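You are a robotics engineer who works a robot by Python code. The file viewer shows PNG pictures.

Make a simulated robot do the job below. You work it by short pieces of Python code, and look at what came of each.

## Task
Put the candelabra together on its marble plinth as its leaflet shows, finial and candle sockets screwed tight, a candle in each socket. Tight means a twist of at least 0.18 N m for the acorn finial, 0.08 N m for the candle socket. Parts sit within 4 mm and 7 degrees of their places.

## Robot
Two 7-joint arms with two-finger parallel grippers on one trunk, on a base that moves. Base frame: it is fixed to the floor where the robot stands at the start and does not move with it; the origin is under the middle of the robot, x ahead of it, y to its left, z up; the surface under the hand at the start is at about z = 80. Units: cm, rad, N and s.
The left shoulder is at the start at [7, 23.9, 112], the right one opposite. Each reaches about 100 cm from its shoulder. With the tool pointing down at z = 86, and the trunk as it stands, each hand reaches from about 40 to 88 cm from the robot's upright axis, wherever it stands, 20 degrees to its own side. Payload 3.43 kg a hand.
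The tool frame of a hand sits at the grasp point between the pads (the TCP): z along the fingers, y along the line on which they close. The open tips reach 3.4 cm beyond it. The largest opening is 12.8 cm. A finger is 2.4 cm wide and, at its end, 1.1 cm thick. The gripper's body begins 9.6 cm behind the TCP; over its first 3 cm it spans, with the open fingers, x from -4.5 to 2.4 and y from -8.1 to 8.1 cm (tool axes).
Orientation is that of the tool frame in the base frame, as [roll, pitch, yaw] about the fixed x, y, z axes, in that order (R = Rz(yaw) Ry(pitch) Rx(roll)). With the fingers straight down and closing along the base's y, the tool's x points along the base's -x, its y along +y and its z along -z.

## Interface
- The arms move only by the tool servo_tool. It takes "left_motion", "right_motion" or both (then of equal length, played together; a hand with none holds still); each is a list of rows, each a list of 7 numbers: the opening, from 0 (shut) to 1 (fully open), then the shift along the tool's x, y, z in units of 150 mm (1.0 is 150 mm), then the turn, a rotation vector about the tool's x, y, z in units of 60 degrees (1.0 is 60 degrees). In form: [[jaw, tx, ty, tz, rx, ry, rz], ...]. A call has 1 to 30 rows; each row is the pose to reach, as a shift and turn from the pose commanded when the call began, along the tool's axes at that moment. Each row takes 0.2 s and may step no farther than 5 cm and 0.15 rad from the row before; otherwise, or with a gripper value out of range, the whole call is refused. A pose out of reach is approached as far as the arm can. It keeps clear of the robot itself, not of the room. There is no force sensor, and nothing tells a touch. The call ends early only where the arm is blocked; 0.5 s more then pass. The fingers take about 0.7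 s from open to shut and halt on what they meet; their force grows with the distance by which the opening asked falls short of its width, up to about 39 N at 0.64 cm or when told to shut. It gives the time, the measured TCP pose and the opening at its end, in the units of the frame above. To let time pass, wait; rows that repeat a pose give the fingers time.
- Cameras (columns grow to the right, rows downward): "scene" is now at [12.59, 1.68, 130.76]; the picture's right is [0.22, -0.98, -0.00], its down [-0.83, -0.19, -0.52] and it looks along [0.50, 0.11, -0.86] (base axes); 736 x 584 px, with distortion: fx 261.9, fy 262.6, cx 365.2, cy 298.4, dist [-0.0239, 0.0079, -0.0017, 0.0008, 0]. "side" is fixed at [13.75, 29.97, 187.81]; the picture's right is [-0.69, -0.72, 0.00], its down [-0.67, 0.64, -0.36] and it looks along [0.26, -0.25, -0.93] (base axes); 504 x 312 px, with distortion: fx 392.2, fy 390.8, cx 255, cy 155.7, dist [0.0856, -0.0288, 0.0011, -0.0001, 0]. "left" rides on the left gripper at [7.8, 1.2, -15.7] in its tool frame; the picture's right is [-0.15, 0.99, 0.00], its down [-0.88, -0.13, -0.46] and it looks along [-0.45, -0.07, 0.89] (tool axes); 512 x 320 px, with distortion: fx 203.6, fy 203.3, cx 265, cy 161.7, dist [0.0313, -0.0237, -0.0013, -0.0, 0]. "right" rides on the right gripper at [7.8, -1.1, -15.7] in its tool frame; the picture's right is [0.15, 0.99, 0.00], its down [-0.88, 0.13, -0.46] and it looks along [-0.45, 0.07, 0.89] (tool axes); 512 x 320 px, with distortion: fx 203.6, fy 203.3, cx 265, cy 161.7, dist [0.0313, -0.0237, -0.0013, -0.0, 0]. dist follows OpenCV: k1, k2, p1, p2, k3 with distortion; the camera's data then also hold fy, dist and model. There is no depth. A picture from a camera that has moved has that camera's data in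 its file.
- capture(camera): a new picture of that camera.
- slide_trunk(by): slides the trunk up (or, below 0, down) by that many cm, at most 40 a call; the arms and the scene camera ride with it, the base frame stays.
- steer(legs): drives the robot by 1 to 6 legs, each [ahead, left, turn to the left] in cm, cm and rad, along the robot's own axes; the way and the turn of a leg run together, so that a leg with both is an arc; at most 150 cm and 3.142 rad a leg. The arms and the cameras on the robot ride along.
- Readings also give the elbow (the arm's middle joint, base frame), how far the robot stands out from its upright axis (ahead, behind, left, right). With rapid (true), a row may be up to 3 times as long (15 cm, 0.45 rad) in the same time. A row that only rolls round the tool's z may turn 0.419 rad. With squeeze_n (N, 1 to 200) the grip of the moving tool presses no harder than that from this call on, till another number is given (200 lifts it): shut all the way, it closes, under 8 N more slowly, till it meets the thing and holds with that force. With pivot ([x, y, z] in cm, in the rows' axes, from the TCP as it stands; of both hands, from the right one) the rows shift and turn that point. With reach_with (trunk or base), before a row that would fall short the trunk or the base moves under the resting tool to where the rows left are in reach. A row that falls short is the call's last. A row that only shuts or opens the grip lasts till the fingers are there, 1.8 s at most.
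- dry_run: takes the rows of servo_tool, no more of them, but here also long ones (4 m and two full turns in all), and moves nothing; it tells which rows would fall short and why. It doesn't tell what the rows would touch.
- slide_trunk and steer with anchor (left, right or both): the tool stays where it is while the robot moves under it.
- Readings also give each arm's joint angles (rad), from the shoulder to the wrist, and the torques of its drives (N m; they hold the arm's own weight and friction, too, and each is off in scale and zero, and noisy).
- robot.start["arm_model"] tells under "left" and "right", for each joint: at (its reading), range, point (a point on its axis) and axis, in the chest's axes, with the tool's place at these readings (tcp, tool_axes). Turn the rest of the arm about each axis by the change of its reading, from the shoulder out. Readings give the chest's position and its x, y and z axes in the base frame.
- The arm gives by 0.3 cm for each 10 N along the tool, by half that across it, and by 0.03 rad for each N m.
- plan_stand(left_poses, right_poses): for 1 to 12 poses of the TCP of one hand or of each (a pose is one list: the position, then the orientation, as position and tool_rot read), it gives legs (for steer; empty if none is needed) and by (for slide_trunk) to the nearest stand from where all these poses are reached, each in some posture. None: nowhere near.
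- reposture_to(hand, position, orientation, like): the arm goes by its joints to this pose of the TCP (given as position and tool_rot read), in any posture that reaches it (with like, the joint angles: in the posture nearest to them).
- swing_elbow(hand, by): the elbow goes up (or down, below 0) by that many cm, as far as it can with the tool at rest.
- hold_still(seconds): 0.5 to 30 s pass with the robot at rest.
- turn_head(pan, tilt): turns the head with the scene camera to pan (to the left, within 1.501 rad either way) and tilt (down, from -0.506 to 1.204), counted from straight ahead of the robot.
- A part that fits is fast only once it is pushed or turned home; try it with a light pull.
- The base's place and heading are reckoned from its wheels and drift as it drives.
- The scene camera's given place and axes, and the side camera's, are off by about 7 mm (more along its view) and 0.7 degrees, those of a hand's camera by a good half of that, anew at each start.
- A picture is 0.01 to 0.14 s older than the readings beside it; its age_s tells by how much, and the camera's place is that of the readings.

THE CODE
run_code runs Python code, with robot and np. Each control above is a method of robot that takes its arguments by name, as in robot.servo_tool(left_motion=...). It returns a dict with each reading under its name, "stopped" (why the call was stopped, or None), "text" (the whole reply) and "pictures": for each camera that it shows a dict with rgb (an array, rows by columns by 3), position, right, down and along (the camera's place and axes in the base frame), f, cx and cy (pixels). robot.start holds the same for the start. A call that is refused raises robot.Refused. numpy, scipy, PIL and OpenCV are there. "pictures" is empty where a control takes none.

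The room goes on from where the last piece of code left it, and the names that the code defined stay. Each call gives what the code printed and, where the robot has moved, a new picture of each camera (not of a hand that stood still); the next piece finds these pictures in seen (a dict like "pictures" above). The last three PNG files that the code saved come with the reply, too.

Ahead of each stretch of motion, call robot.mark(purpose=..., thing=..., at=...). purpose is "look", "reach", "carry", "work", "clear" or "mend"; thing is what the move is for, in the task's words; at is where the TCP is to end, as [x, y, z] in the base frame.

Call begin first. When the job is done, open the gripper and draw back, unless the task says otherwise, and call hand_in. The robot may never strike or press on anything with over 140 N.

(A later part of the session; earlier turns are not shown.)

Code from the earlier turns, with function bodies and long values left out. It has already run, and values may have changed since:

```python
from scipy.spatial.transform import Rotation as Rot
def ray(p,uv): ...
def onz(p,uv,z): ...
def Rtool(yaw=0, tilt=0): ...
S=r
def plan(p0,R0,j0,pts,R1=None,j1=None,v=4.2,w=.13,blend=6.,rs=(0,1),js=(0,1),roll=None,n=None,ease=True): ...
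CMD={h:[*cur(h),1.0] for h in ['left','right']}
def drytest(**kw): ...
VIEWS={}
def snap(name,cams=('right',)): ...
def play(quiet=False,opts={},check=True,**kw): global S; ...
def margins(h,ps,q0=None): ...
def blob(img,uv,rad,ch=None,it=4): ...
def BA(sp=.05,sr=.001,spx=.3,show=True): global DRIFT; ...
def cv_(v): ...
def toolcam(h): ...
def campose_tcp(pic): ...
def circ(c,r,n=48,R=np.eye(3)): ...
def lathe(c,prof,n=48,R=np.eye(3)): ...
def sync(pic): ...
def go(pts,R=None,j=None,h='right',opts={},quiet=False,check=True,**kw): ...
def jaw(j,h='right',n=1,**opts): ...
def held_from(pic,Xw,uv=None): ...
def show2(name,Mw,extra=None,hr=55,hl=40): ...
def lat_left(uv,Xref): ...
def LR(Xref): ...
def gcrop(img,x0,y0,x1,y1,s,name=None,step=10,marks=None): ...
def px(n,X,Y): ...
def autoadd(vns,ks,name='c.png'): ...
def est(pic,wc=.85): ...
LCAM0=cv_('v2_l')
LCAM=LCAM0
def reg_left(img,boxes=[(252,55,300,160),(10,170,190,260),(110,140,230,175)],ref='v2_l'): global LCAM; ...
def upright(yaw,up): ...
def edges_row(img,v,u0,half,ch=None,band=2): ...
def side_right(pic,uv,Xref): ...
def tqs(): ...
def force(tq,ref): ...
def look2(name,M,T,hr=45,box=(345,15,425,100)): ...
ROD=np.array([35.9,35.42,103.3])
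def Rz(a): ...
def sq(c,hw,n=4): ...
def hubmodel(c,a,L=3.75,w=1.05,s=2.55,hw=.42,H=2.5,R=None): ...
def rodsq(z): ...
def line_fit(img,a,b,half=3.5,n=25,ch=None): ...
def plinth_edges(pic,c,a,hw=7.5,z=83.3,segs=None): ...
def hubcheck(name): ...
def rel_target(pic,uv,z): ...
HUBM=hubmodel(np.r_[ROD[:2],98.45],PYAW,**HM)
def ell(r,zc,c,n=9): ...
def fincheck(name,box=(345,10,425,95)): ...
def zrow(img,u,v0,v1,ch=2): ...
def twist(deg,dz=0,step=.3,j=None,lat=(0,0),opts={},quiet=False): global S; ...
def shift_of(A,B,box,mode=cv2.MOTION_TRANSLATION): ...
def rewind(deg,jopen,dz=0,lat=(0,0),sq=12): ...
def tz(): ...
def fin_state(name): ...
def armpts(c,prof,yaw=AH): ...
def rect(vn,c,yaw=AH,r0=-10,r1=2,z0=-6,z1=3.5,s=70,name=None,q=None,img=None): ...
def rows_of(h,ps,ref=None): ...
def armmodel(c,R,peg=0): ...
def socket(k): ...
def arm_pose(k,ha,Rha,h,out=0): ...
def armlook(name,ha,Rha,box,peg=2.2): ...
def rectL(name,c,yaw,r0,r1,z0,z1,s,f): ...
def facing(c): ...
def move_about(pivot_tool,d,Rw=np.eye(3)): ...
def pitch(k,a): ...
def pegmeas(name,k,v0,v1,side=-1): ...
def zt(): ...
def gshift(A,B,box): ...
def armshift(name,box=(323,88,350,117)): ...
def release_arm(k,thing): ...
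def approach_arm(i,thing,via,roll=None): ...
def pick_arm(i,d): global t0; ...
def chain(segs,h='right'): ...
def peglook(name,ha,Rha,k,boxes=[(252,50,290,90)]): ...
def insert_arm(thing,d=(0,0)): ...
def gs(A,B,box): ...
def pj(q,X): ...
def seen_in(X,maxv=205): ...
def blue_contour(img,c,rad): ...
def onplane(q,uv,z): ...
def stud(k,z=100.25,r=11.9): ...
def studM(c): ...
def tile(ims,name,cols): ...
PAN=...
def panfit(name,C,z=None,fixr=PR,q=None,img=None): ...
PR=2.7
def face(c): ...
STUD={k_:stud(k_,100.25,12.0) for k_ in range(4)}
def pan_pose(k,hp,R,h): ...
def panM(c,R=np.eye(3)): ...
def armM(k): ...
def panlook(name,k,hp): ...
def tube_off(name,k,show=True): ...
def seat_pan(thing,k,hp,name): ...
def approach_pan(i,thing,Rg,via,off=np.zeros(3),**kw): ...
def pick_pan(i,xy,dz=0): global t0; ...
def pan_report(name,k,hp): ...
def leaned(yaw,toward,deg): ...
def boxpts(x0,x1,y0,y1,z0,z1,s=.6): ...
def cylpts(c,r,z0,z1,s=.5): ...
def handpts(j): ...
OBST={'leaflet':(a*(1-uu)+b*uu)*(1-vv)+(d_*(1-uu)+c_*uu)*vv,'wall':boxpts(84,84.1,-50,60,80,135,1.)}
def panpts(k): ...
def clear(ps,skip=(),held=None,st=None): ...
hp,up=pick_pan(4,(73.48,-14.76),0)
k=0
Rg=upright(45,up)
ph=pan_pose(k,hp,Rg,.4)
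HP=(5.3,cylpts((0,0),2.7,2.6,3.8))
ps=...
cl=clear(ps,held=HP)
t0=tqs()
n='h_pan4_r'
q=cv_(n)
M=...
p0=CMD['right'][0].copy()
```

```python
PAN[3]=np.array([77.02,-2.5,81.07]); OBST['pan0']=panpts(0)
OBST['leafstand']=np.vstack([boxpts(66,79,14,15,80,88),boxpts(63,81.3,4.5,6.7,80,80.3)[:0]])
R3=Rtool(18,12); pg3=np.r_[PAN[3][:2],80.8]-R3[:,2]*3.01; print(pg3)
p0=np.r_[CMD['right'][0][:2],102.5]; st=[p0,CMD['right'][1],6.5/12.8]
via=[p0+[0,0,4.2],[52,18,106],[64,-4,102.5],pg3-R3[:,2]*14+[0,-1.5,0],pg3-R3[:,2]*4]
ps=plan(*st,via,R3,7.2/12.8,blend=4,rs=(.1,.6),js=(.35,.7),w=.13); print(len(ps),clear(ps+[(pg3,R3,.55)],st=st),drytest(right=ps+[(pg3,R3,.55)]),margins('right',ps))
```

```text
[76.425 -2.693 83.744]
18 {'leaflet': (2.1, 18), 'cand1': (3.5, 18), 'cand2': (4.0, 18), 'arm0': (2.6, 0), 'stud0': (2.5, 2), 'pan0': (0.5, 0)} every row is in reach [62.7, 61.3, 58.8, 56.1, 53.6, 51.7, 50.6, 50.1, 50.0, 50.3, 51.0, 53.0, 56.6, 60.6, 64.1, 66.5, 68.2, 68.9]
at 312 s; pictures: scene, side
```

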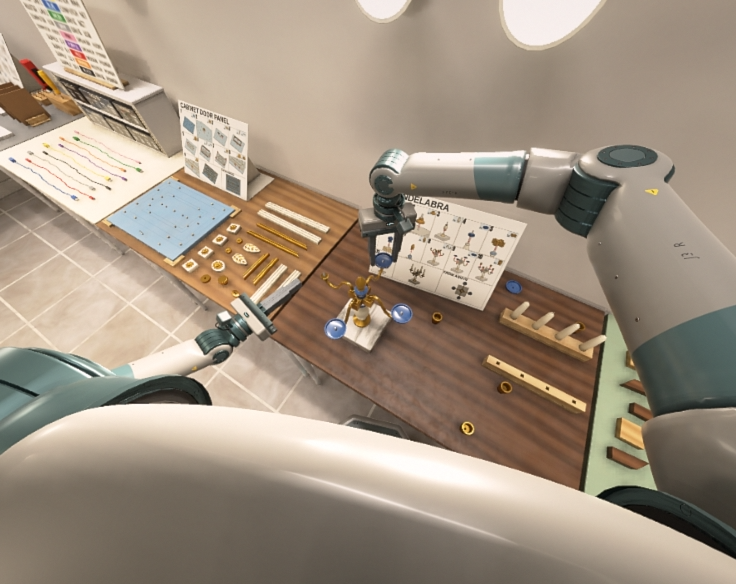

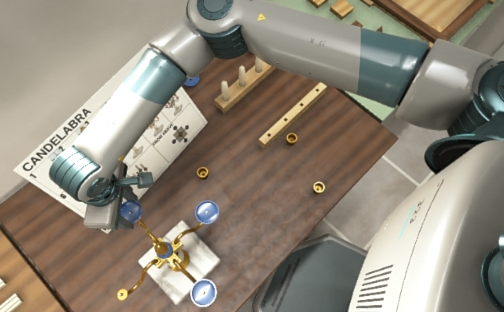

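```python
seat_pan('third drip pan',0,hp,'s_pan4')
p0=CMD['right'][0].copy()
via=[p0+[0,0,4.2],[51,18,106],[62,-6,102.5],pg3-R3[:,2]*14+[0,-2.5,0],pg3-R3[:,2]*4+[0,-.1,0]]
ps=plan(*CMD['right'],via,R3,7.2/12.8,blend=4,rs=(.1,.6),js=(.35,.7),w=.13); print(len(ps),clear(ps))
robot.mark(purpose='reach',thing='fourth drip pan',at=list(map(float,pg3)))
play(right=ps)
n='a_pan3'; v=snap(n,('right','left'))
X,e,uv=panfit(n+'_r',PAN[3],81.07,PR); pc=campose_tcp(v['right'])[0]; print(X,e,len(uv),'cam-cmd',pc-CMD['right'][0])
gcrop(v['right']['rgb'],205,70,325,180,9,'a.png',marks=pj(cv_(n+'_r'),circ(X,PR,48)))
gcrop(v['left']['rgb'],265,20,512,165,6,'b.png')
```

```text
seat [1.3 0.5 3.4] 102.56 102.52
right t 314.0 p [ 47.84  35.64 102.56] err [-0.06 -0.12  0.07] rerr [-0.003 -0.006  0.   ] open 6.55 chest z 139.65 
    q [1.475, 0.084, -1.799, 1.433, -1.639, 1.321, -2.206] tq [30.49, -0.88, 7.81, -0.83, 0.43, 0.28, -0.2]
19 {'leaflet': (2.2, 18), 'arm0': (2.6, 0), 'stud0': (2.5, 2), 'pan0': (0.5, 0)}
right t 318.9 p [75.61 -3.05 87.69] err [-0.02  0.    0.03] rerr [ 0.003 -0.003  0.003] open 7.23 chest z 139.6 
    q [1.269, 0.695, -1.868, 1.131, -1.721, 0.846, -2.546] tq [28.97, 4.03, 6.16, -0.48, 0.17, -0.03, -0.02]
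[77.017 -2.615 81.07 ] 0.026 48 cam-cmd [-0.007 -0.066  0.054]
at 319 s; pictures: scene, right, left, side, a.png, b.png
```

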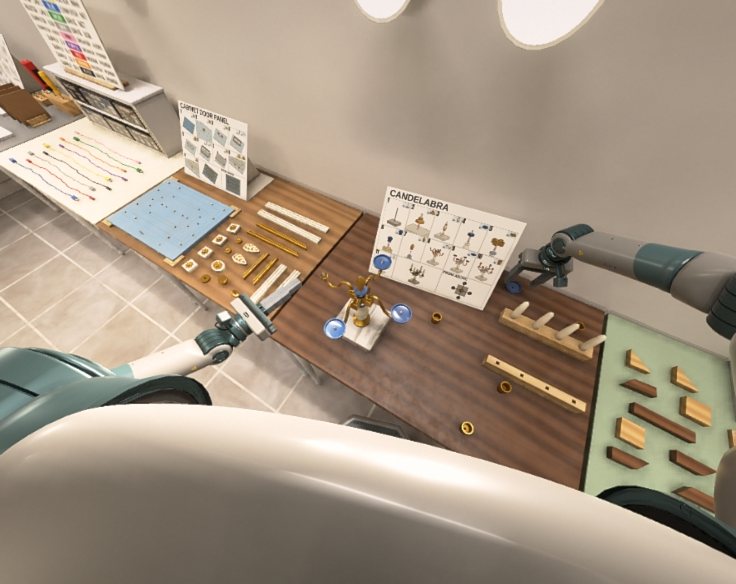

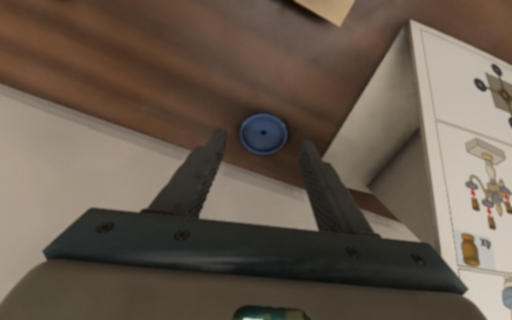

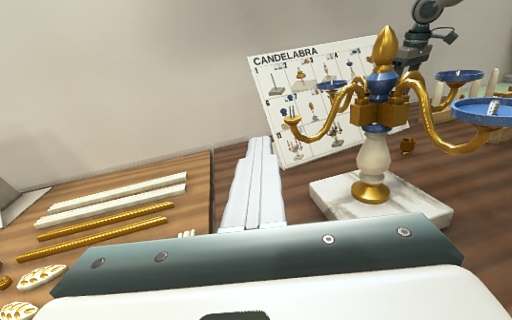

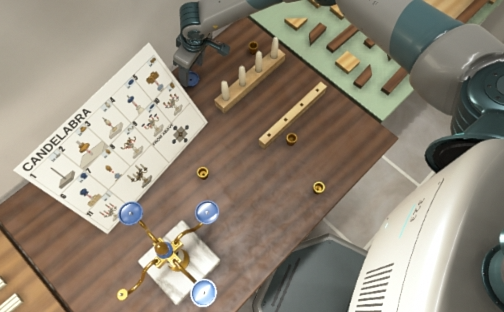

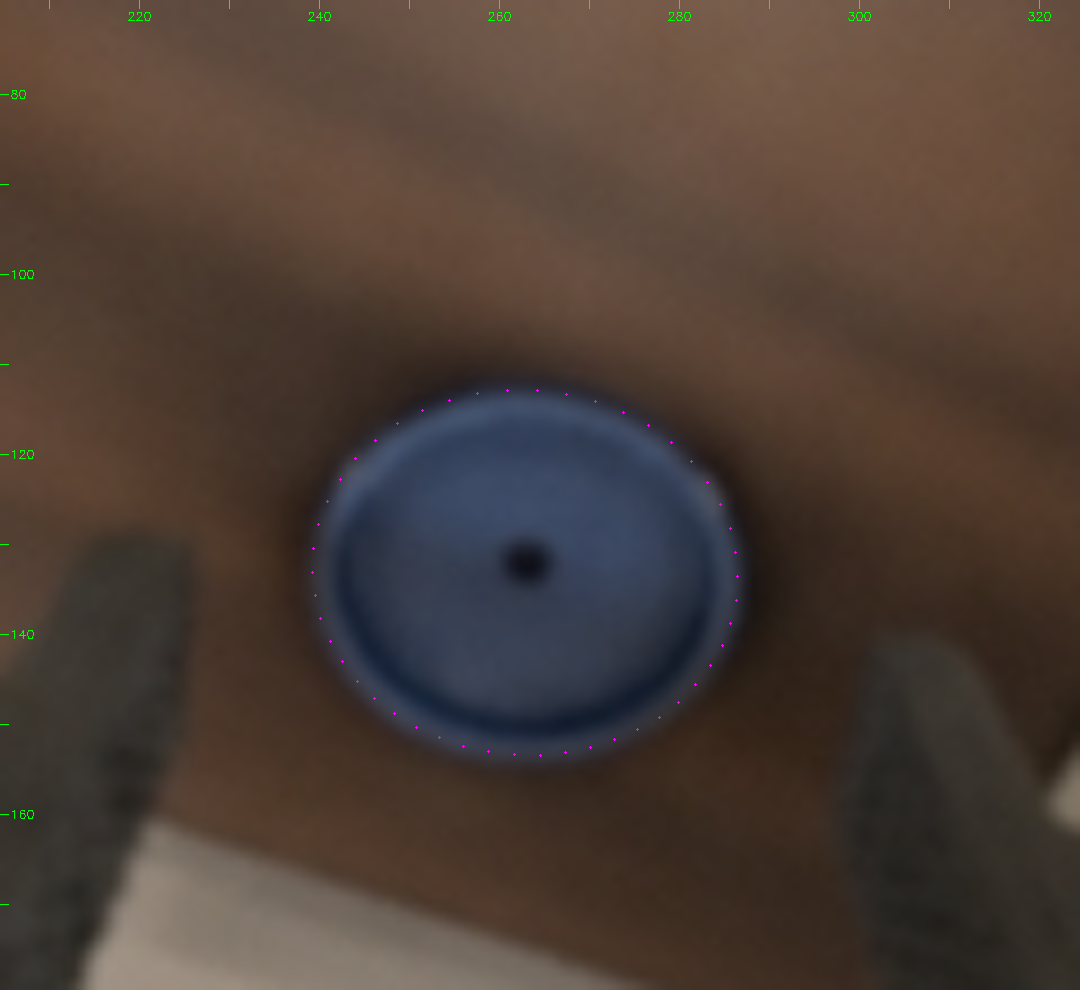

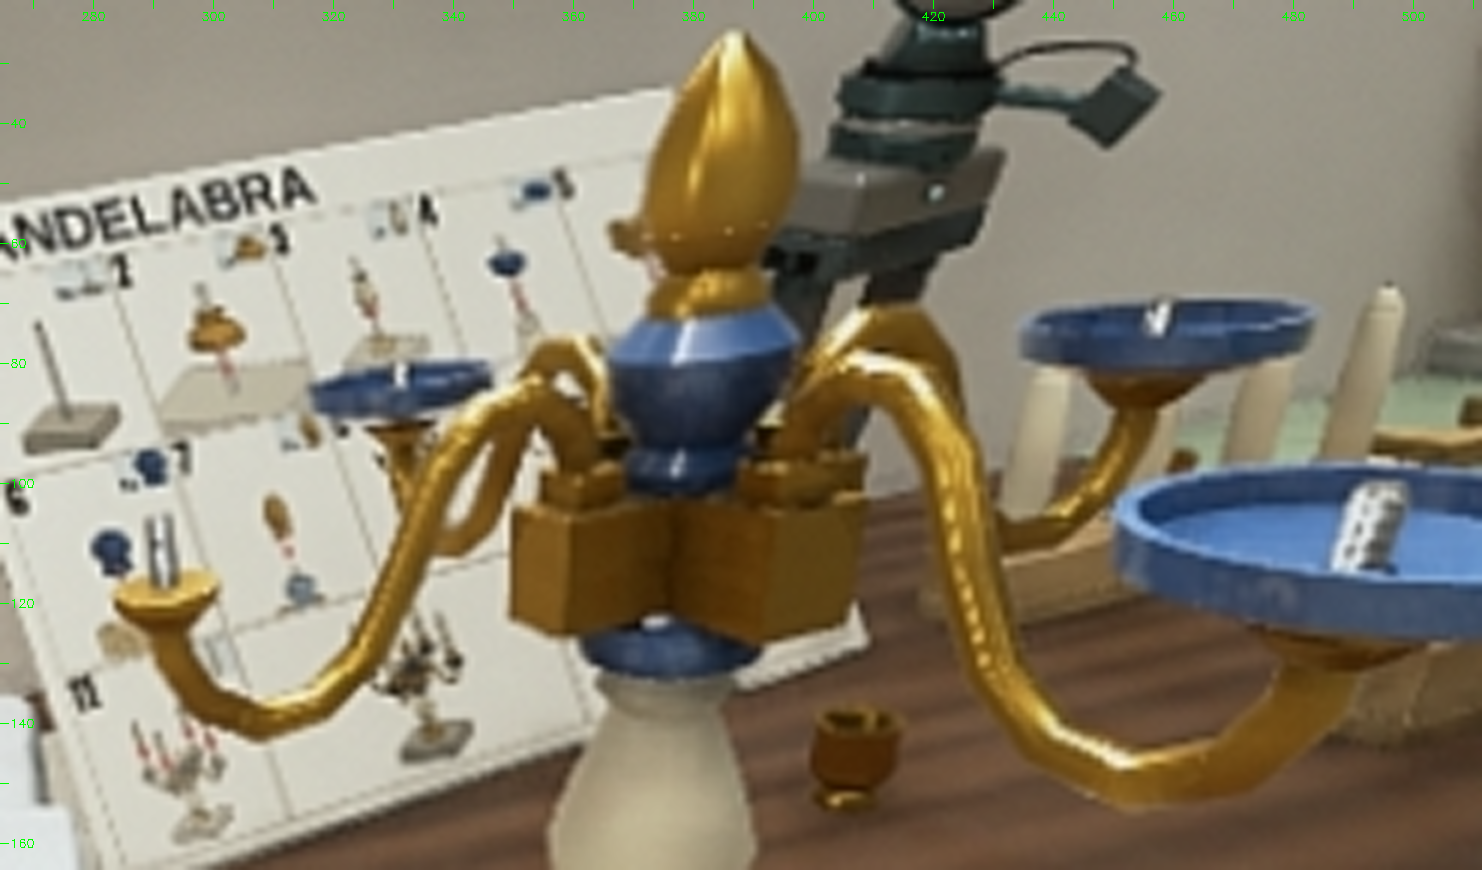

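```python
pg3=np.r_[77.04,-2.57,80.8]-R3[:,2]*3.01
go([pg3],v=1.6,j=6.4/12.8); t0=tqs()
jaw(0,n=2,squeeze_n=10); print(force(tqs(),t0))
v=snap('g_pan3',('right',)); pic=v['right']
uvh=blob(pic['rgb'],(262.3,146),5.5,2); print('hole px',uvh)
p,R=est(pic,.5); o,d=ray(toolcam('right'),uvh); up=R.T@[0,0,1.]
hp=o+d*((80.25-p[2])-o@up)/(d@up); print('hp',hp,up)
assert 5<S['right_opening']<5.6
k=1; Rg=upright(90,up); 
def upright2(yaw,up):
    R=Rtool(yaw,0); a=R@up; ax=np.cross(a,[0,0,1.]); s=np.linalg.norm(ax)
    return Rot.from_rotvec(ax/s*np.arctan2(s,a[2])).as_matrix()@R
Rg=upright2(90,up); print(Rg@up)
ph=pan_pose(k,hp,Rg,.4); p0=CMD['right'][0].copy()
HP=(5.3,hp+cylpts((0,0),2.7,-.3,.85)@(Rot.align_vectors([up],[[0,0,1.]])[0].as_matrix()).T)
ps=chain([([p0-R3[:,2]*5,p0-R3[:,2]*15+[0,-2,0],[61,-4,104],[47,22,108.5],[43,44,108.5],ph+[.6,0,2.2]],Rg,None,dict(blend=4,rs=(.3,.9))),([ph+[0,0,.8],ph],None,None,dict(v=.8,blend=.5,ease=False))])
cl=clear(ps,held=HP); print(len(ps),cl,drytest(right=ps))
```

```text
right t 320.6 p [76.35 -2.92 83.87] err [-0.09 -0.16  0.13] rerr [0.    0.001 0.001] open 6.47 chest z 139.6 
    q [1.197, 0.623, -1.843, 0.97, -1.674, 0.805, -2.646] tq [29.31, 4.62, 5.17, -1.78, 0.34, -0.07, -0.18]
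right t 322.1 p [76.43 -2.84 83.83] err [-0.01 -0.08  0.09] rerr [-0.001  0.004  0.001] open 5.13 chest z 139.6 
    q [1.196, 0.62, -1.841, 0.962, -1.669, 0.808, -2.653] tq [29.44, 4.55, 5.06, -1.79, 0.25, -0.11, -0.13]
[-0.4  0.   0.2]
hole px [262.811 144.478]
hp [0.033 0.048 3.69 ] [-0.204  0.001 -0.979]
[ 0. -0.  1.]
26 {'leaflet': (2.2, 0), 'cand1': (3.8, 0), 'column': (3.4, 18), 'arm0': (3.7, 18), 'arm1': (3.0, 25), 'stud1': (1.9, 25), 'lefthand': (3.8, 25)} every row is in reach
at 322 s; pictures: scene, right, side
```

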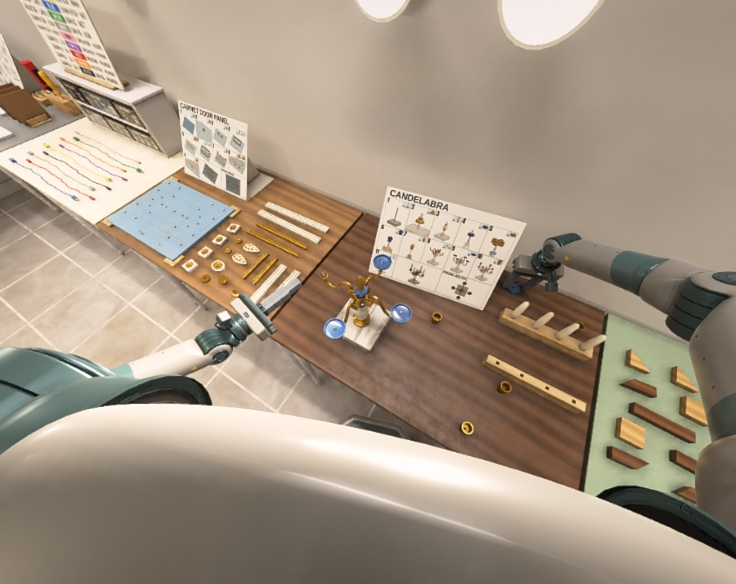

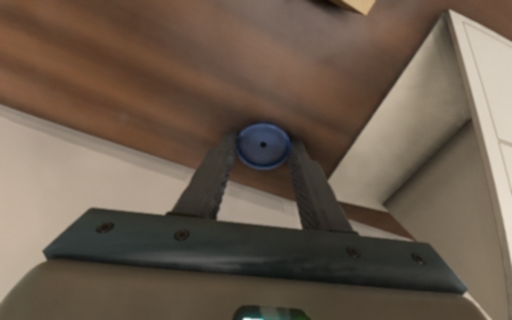

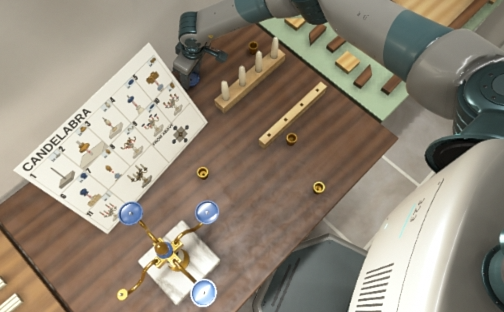

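```python
robot.mark(purpose='carry',thing='fourth drip pan',at=list(map(float,pan_pose(k,hp,Rg,-1.5))))
play(right=ps); t0=tqs()
v=pan_report('h_pan3',k,hp)
gcrop(VIEWS['g_pan3_r']['rgb'],205,85,325,195,9,'c.png')
```

```text
right t 328.3 p [ 35.52  46.75 104.69] err [-0.05  0.03  0.09] rerr [0.003 0.002 0.002] open 5.13 chest z 139.76 
    q [1.492, -0.113, -1.803, 1.506, -1.73, 1.154, -2.695] tq [27.85, -0.17, 8.12, 0.02, 0.21, -0.12, -0.14]
Traceback (most recent call last):
  File "code128", line 3, in <module>
    v=pan_report('h_pan3',k,hp)
  File "code115", line 11, in pan_report
    v=panlook(name,k,hp); pic=v['right']
  File "code110", line 15, in panlook
    v=snap(name,('right','left')); print(reg_left(v['left']['rgb'],boxes=LB))
                                         ~~~~~~~~^^^^^^^^^^^^^^^^^^^^^^^^^^^
  File "code26", line 12, in reg_left
    cc,w=cv2.findTransformECC(A[y0:y1,x0:x1],B,w,cv2.MOTION_TRANSLATION,(3,60,1e-5),None,3)
         ~~~~~~~~~~~~~~~~~~~~^^^^^^^^^^^^^^^^^^^^^^^^^^^^^^^^^^^^^^^^^^^^^^^^^^^^^^^^^^^^^^
cv2.error: OpenCV(4.12.0) /io/opencv/modules/video/src/ecc.cpp:589: error: (-7:Iterations do not converge) The algorithm stopped before its convergence. The correlation is going to be minimized. Images may be uncorrelated or non-overlapped in function 'findTransformECC'
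at 328 s; pictures: scene, right, left, side
```

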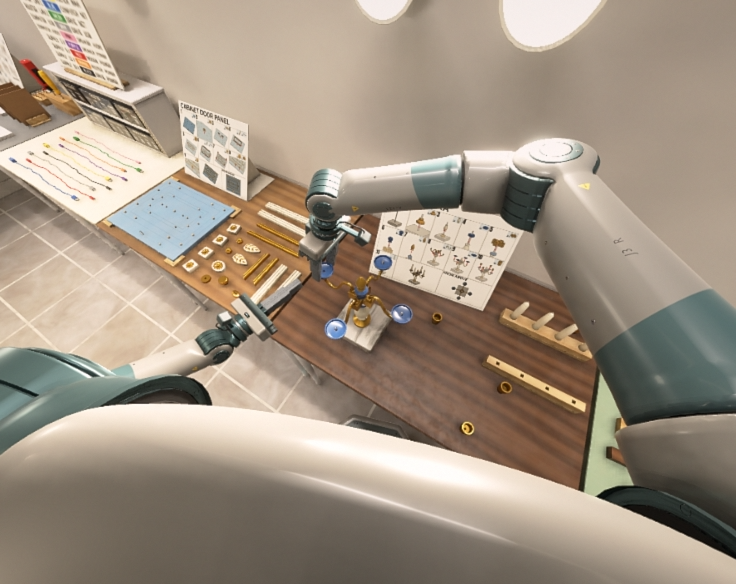

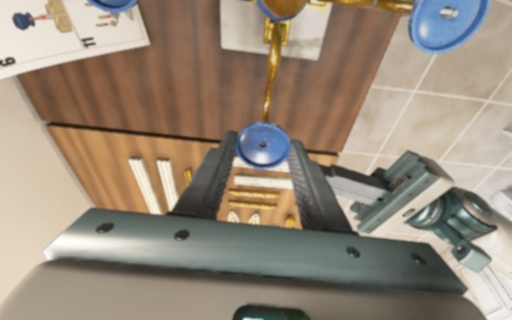

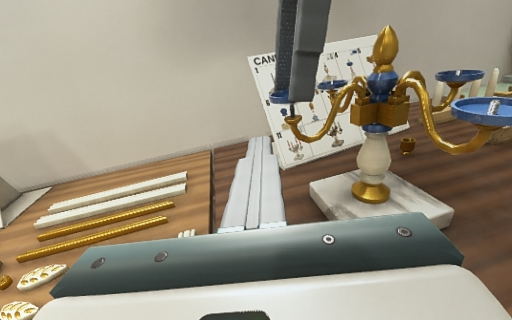

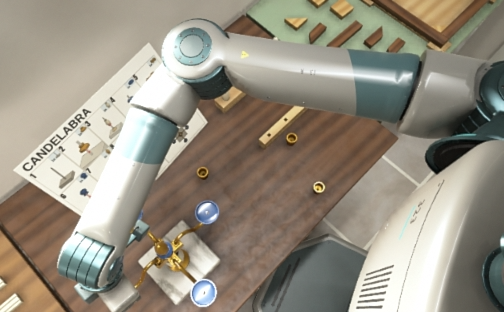

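```python
def reg_left(img,boxes=None,ref='studs_l'):
    global LCAM
    for box in [(348,100,408,200),(352,130,395,204),(10,170,190,260)]:
        d=gs(VIEWS[ref]['rgb'],img,box)
        if d is not None: break
    d=np.array(d)+[.31,-.26]; LCAM=dict(LCAM0); LCAM['cx']=LCAM0['cx']+d[0]; LCAM['cy']=LCAM0['cy']+d[1]
    return d.round(2)
v=pan_report('h_pan3',k,hp)
print(gs(VIEWS['g_pan3_r']['rgb'],v['right']['rgb'],(245,125,282,165)))
gcrop(VIEWS['g_pan3_r']['rgb'],205,85,325,195,9,'c.png')
```

```text
[ 0.36 -0.24]
hole - stud (cam) [-0.006  0.04   0.742] (tcp) [-0.06   0.039  0.823] rg [-0.293 -0.956  0.   ]
hole px [262.467 144.434] hole-stud [0.029 0.04  0.742] tube [ 0.03  0.03  0.04  0.04  0.04  0.03  0.06  0.01 -0.05 -0.02 -0.02] tangential off -0.074 tg [-1.   -0.03  0.  ]
[-0.07  0.96]
at 328 s; pictures: a.png, b.png, c.png
```

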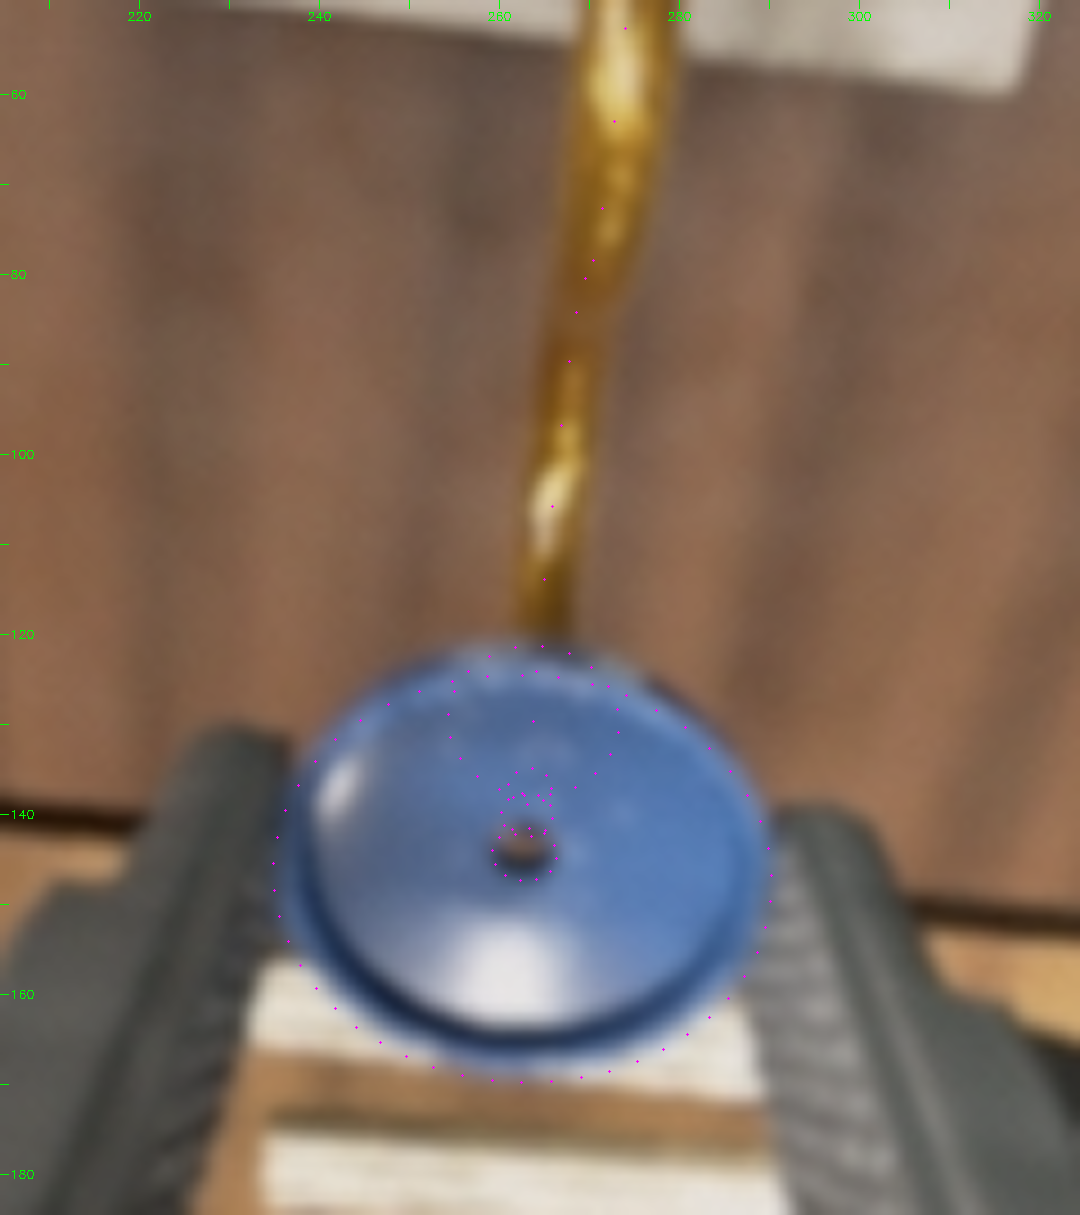

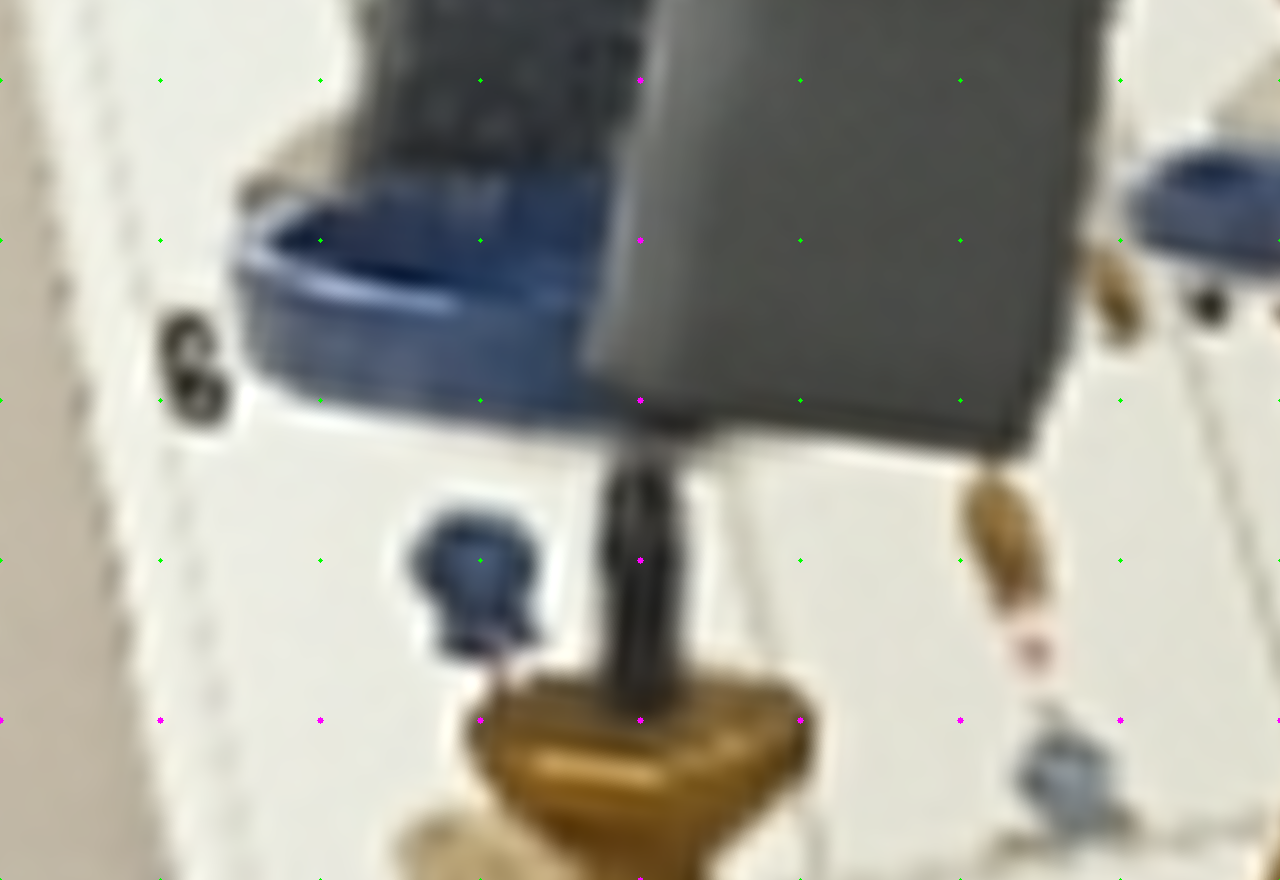

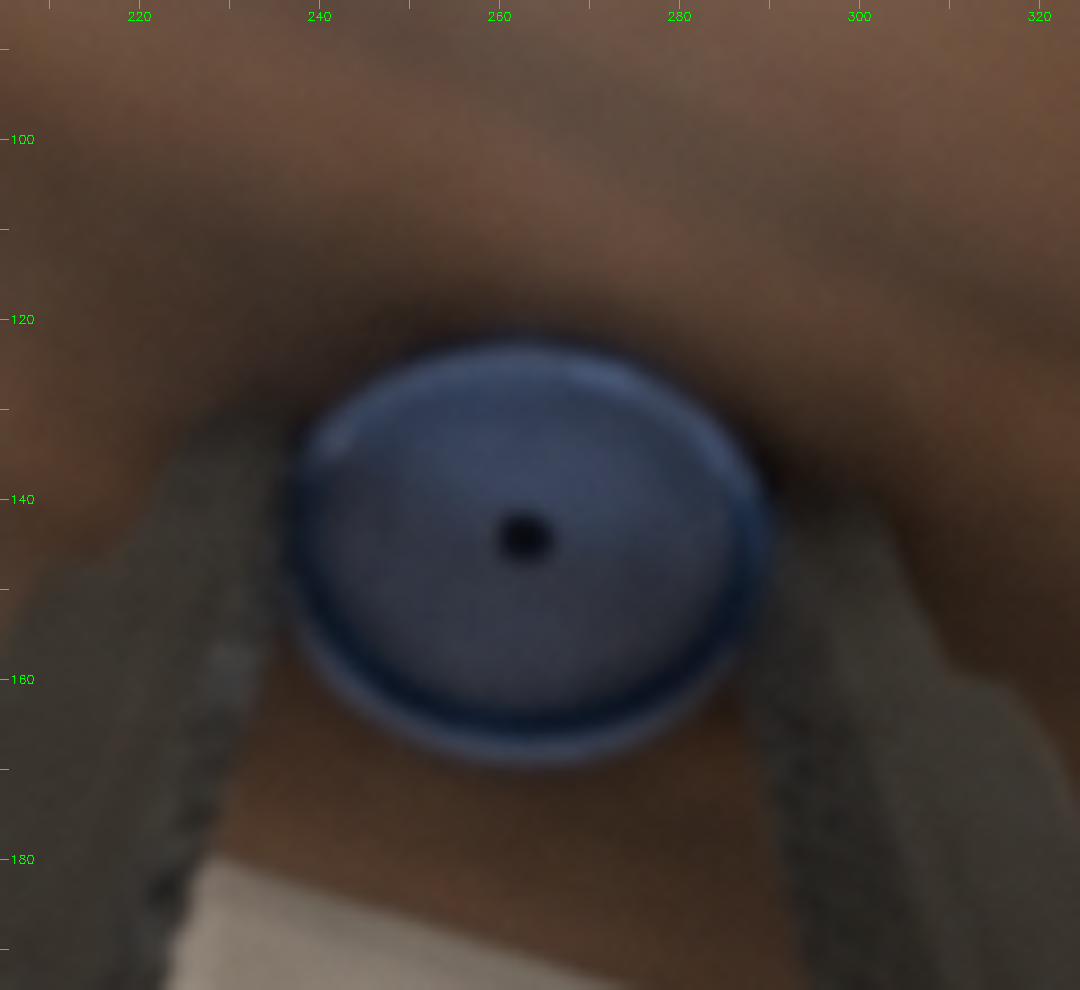

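```python
p0=CMD['right'][0].copy()
go([p0+[-.02,.09,0],p0+[-.02,.09,-.1],p0+[-.02,.09,-.9]],n=4,ease=False,blend=.03)
v=pan_report('h_pan3b',k,hp); print(force(tqs(),t0))
```

```text
right t 329.9 p [ 35.57  46.72 103.63] err [ 0.02 -0.09 -0.07] rerr [0.003 0.002 0.002] open 5.06 chest z 139.76 
    q [1.478, -0.113, -1.813, 1.499, -1.738, 1.143, -2.7] tq [28.45, -0.5, 8.07, 0.36, 0.28, 0.11, -0.01]
[ 0.53 -0.28]
hole - stud (cam) [-0.011 -0.046 -0.038] (tcp) [-0.01   0.009 -0.237] rg [-0.293 -0.956  0.   ]
hole px [261.964 145.53 ] hole-stud [ 0.056  0.095 -0.038] tube [ 0.08  0.08  0.04  0.03  0.03  0.04  0.03  0.01 -0.03 -0.08] tangential off -0.099 tg [-1.   -0.03  0.  ]
[ 0.2  1.4 -1.3]
at 330 s; pictures: scene, right, side, a.png, b.png
```

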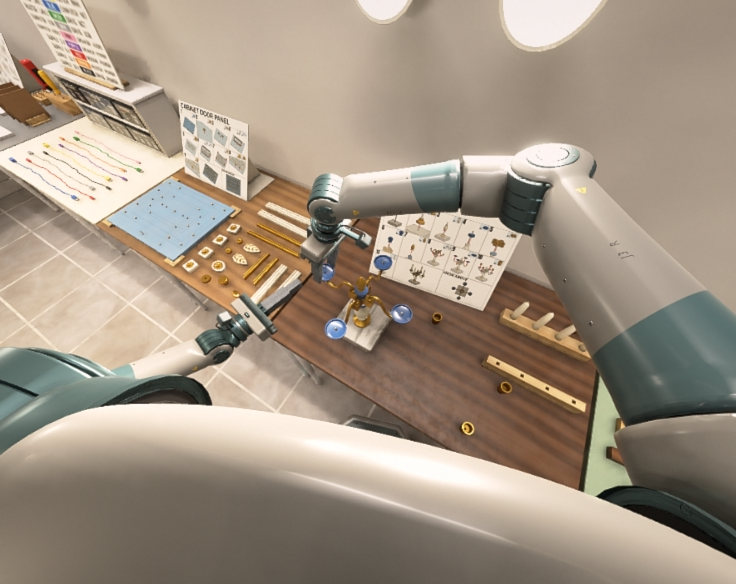

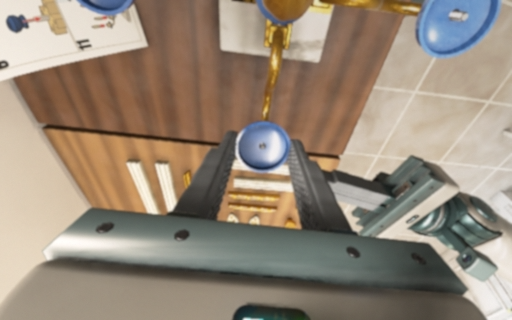

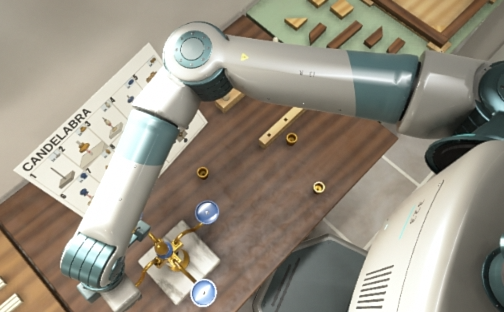

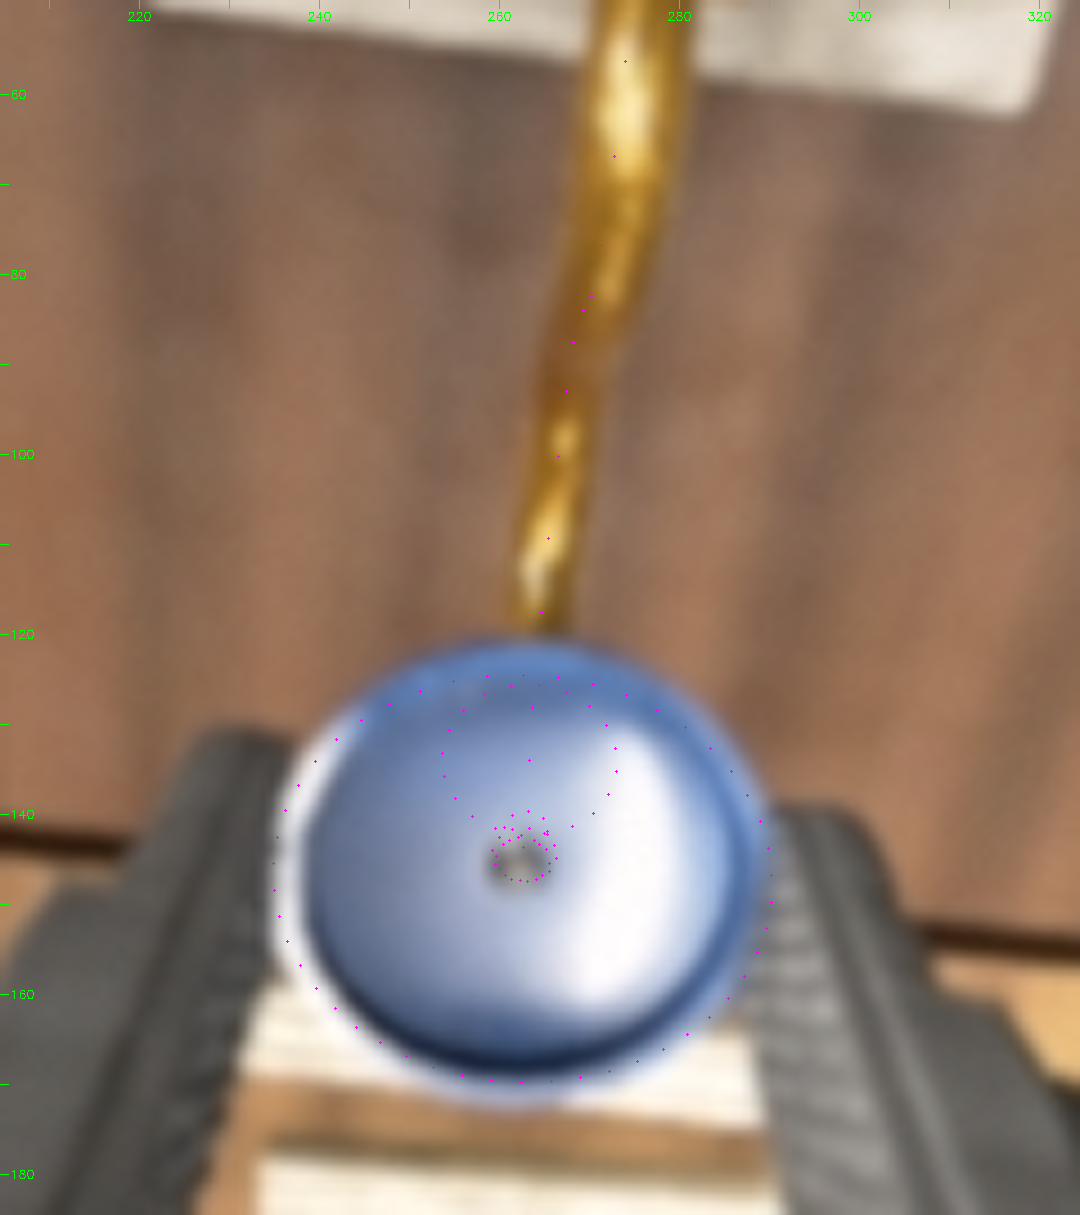

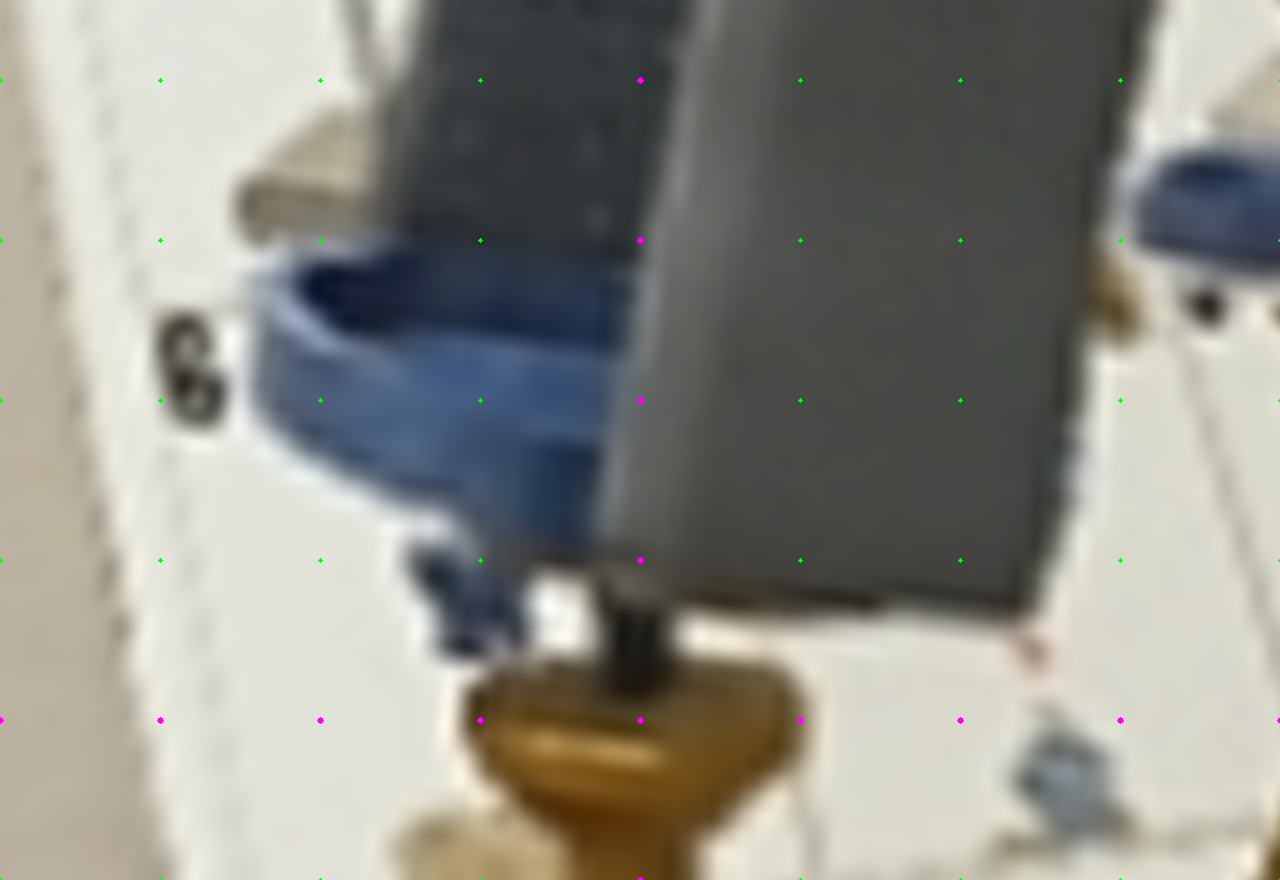

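```python
p0=CMD['right'][0].copy()
go([p0+[-.02,.2,-.1],p0+[-.02,.22,-.75]],n=4,ease=False,blend=.05)
v=pan_report('h_pan3c',k,hp); print(force(tqs(),t0))
```

```text
right t 331.0 p [ 35.39  46.72 102.89] err [-0.14 -0.31 -0.06] rerr [-0.003  0.004  0.003] open 5.06 chest z 139.86 
    q [1.466, -0.124, -1.82, 1.48, -1.742, 1.14, -2.705] tq [27.82, -3.15, 8.68, -1.13, -0.19, -0.97, -0.19]
[ 0.11 -0.09]
hole - stud (cam) [ 0.049  0.183 -0.894] (tcp) [-0.197 -0.013 -0.981] rg [-0.293 -0.956  0.   ]
hole px [262.396 147.114] hole-stud [ 0.048  0.51  -0.894] tube [-0.02 -0.01 -0.   -0.07 -0.05 -0.06 -0.05 -0.1  -0.16] tangential off -0.008 tg [-1.   -0.03  0.  ]
[ 0.  -4.8  2. ]
at 331 s; pictures: scene, right, side, a.png, b.png
```

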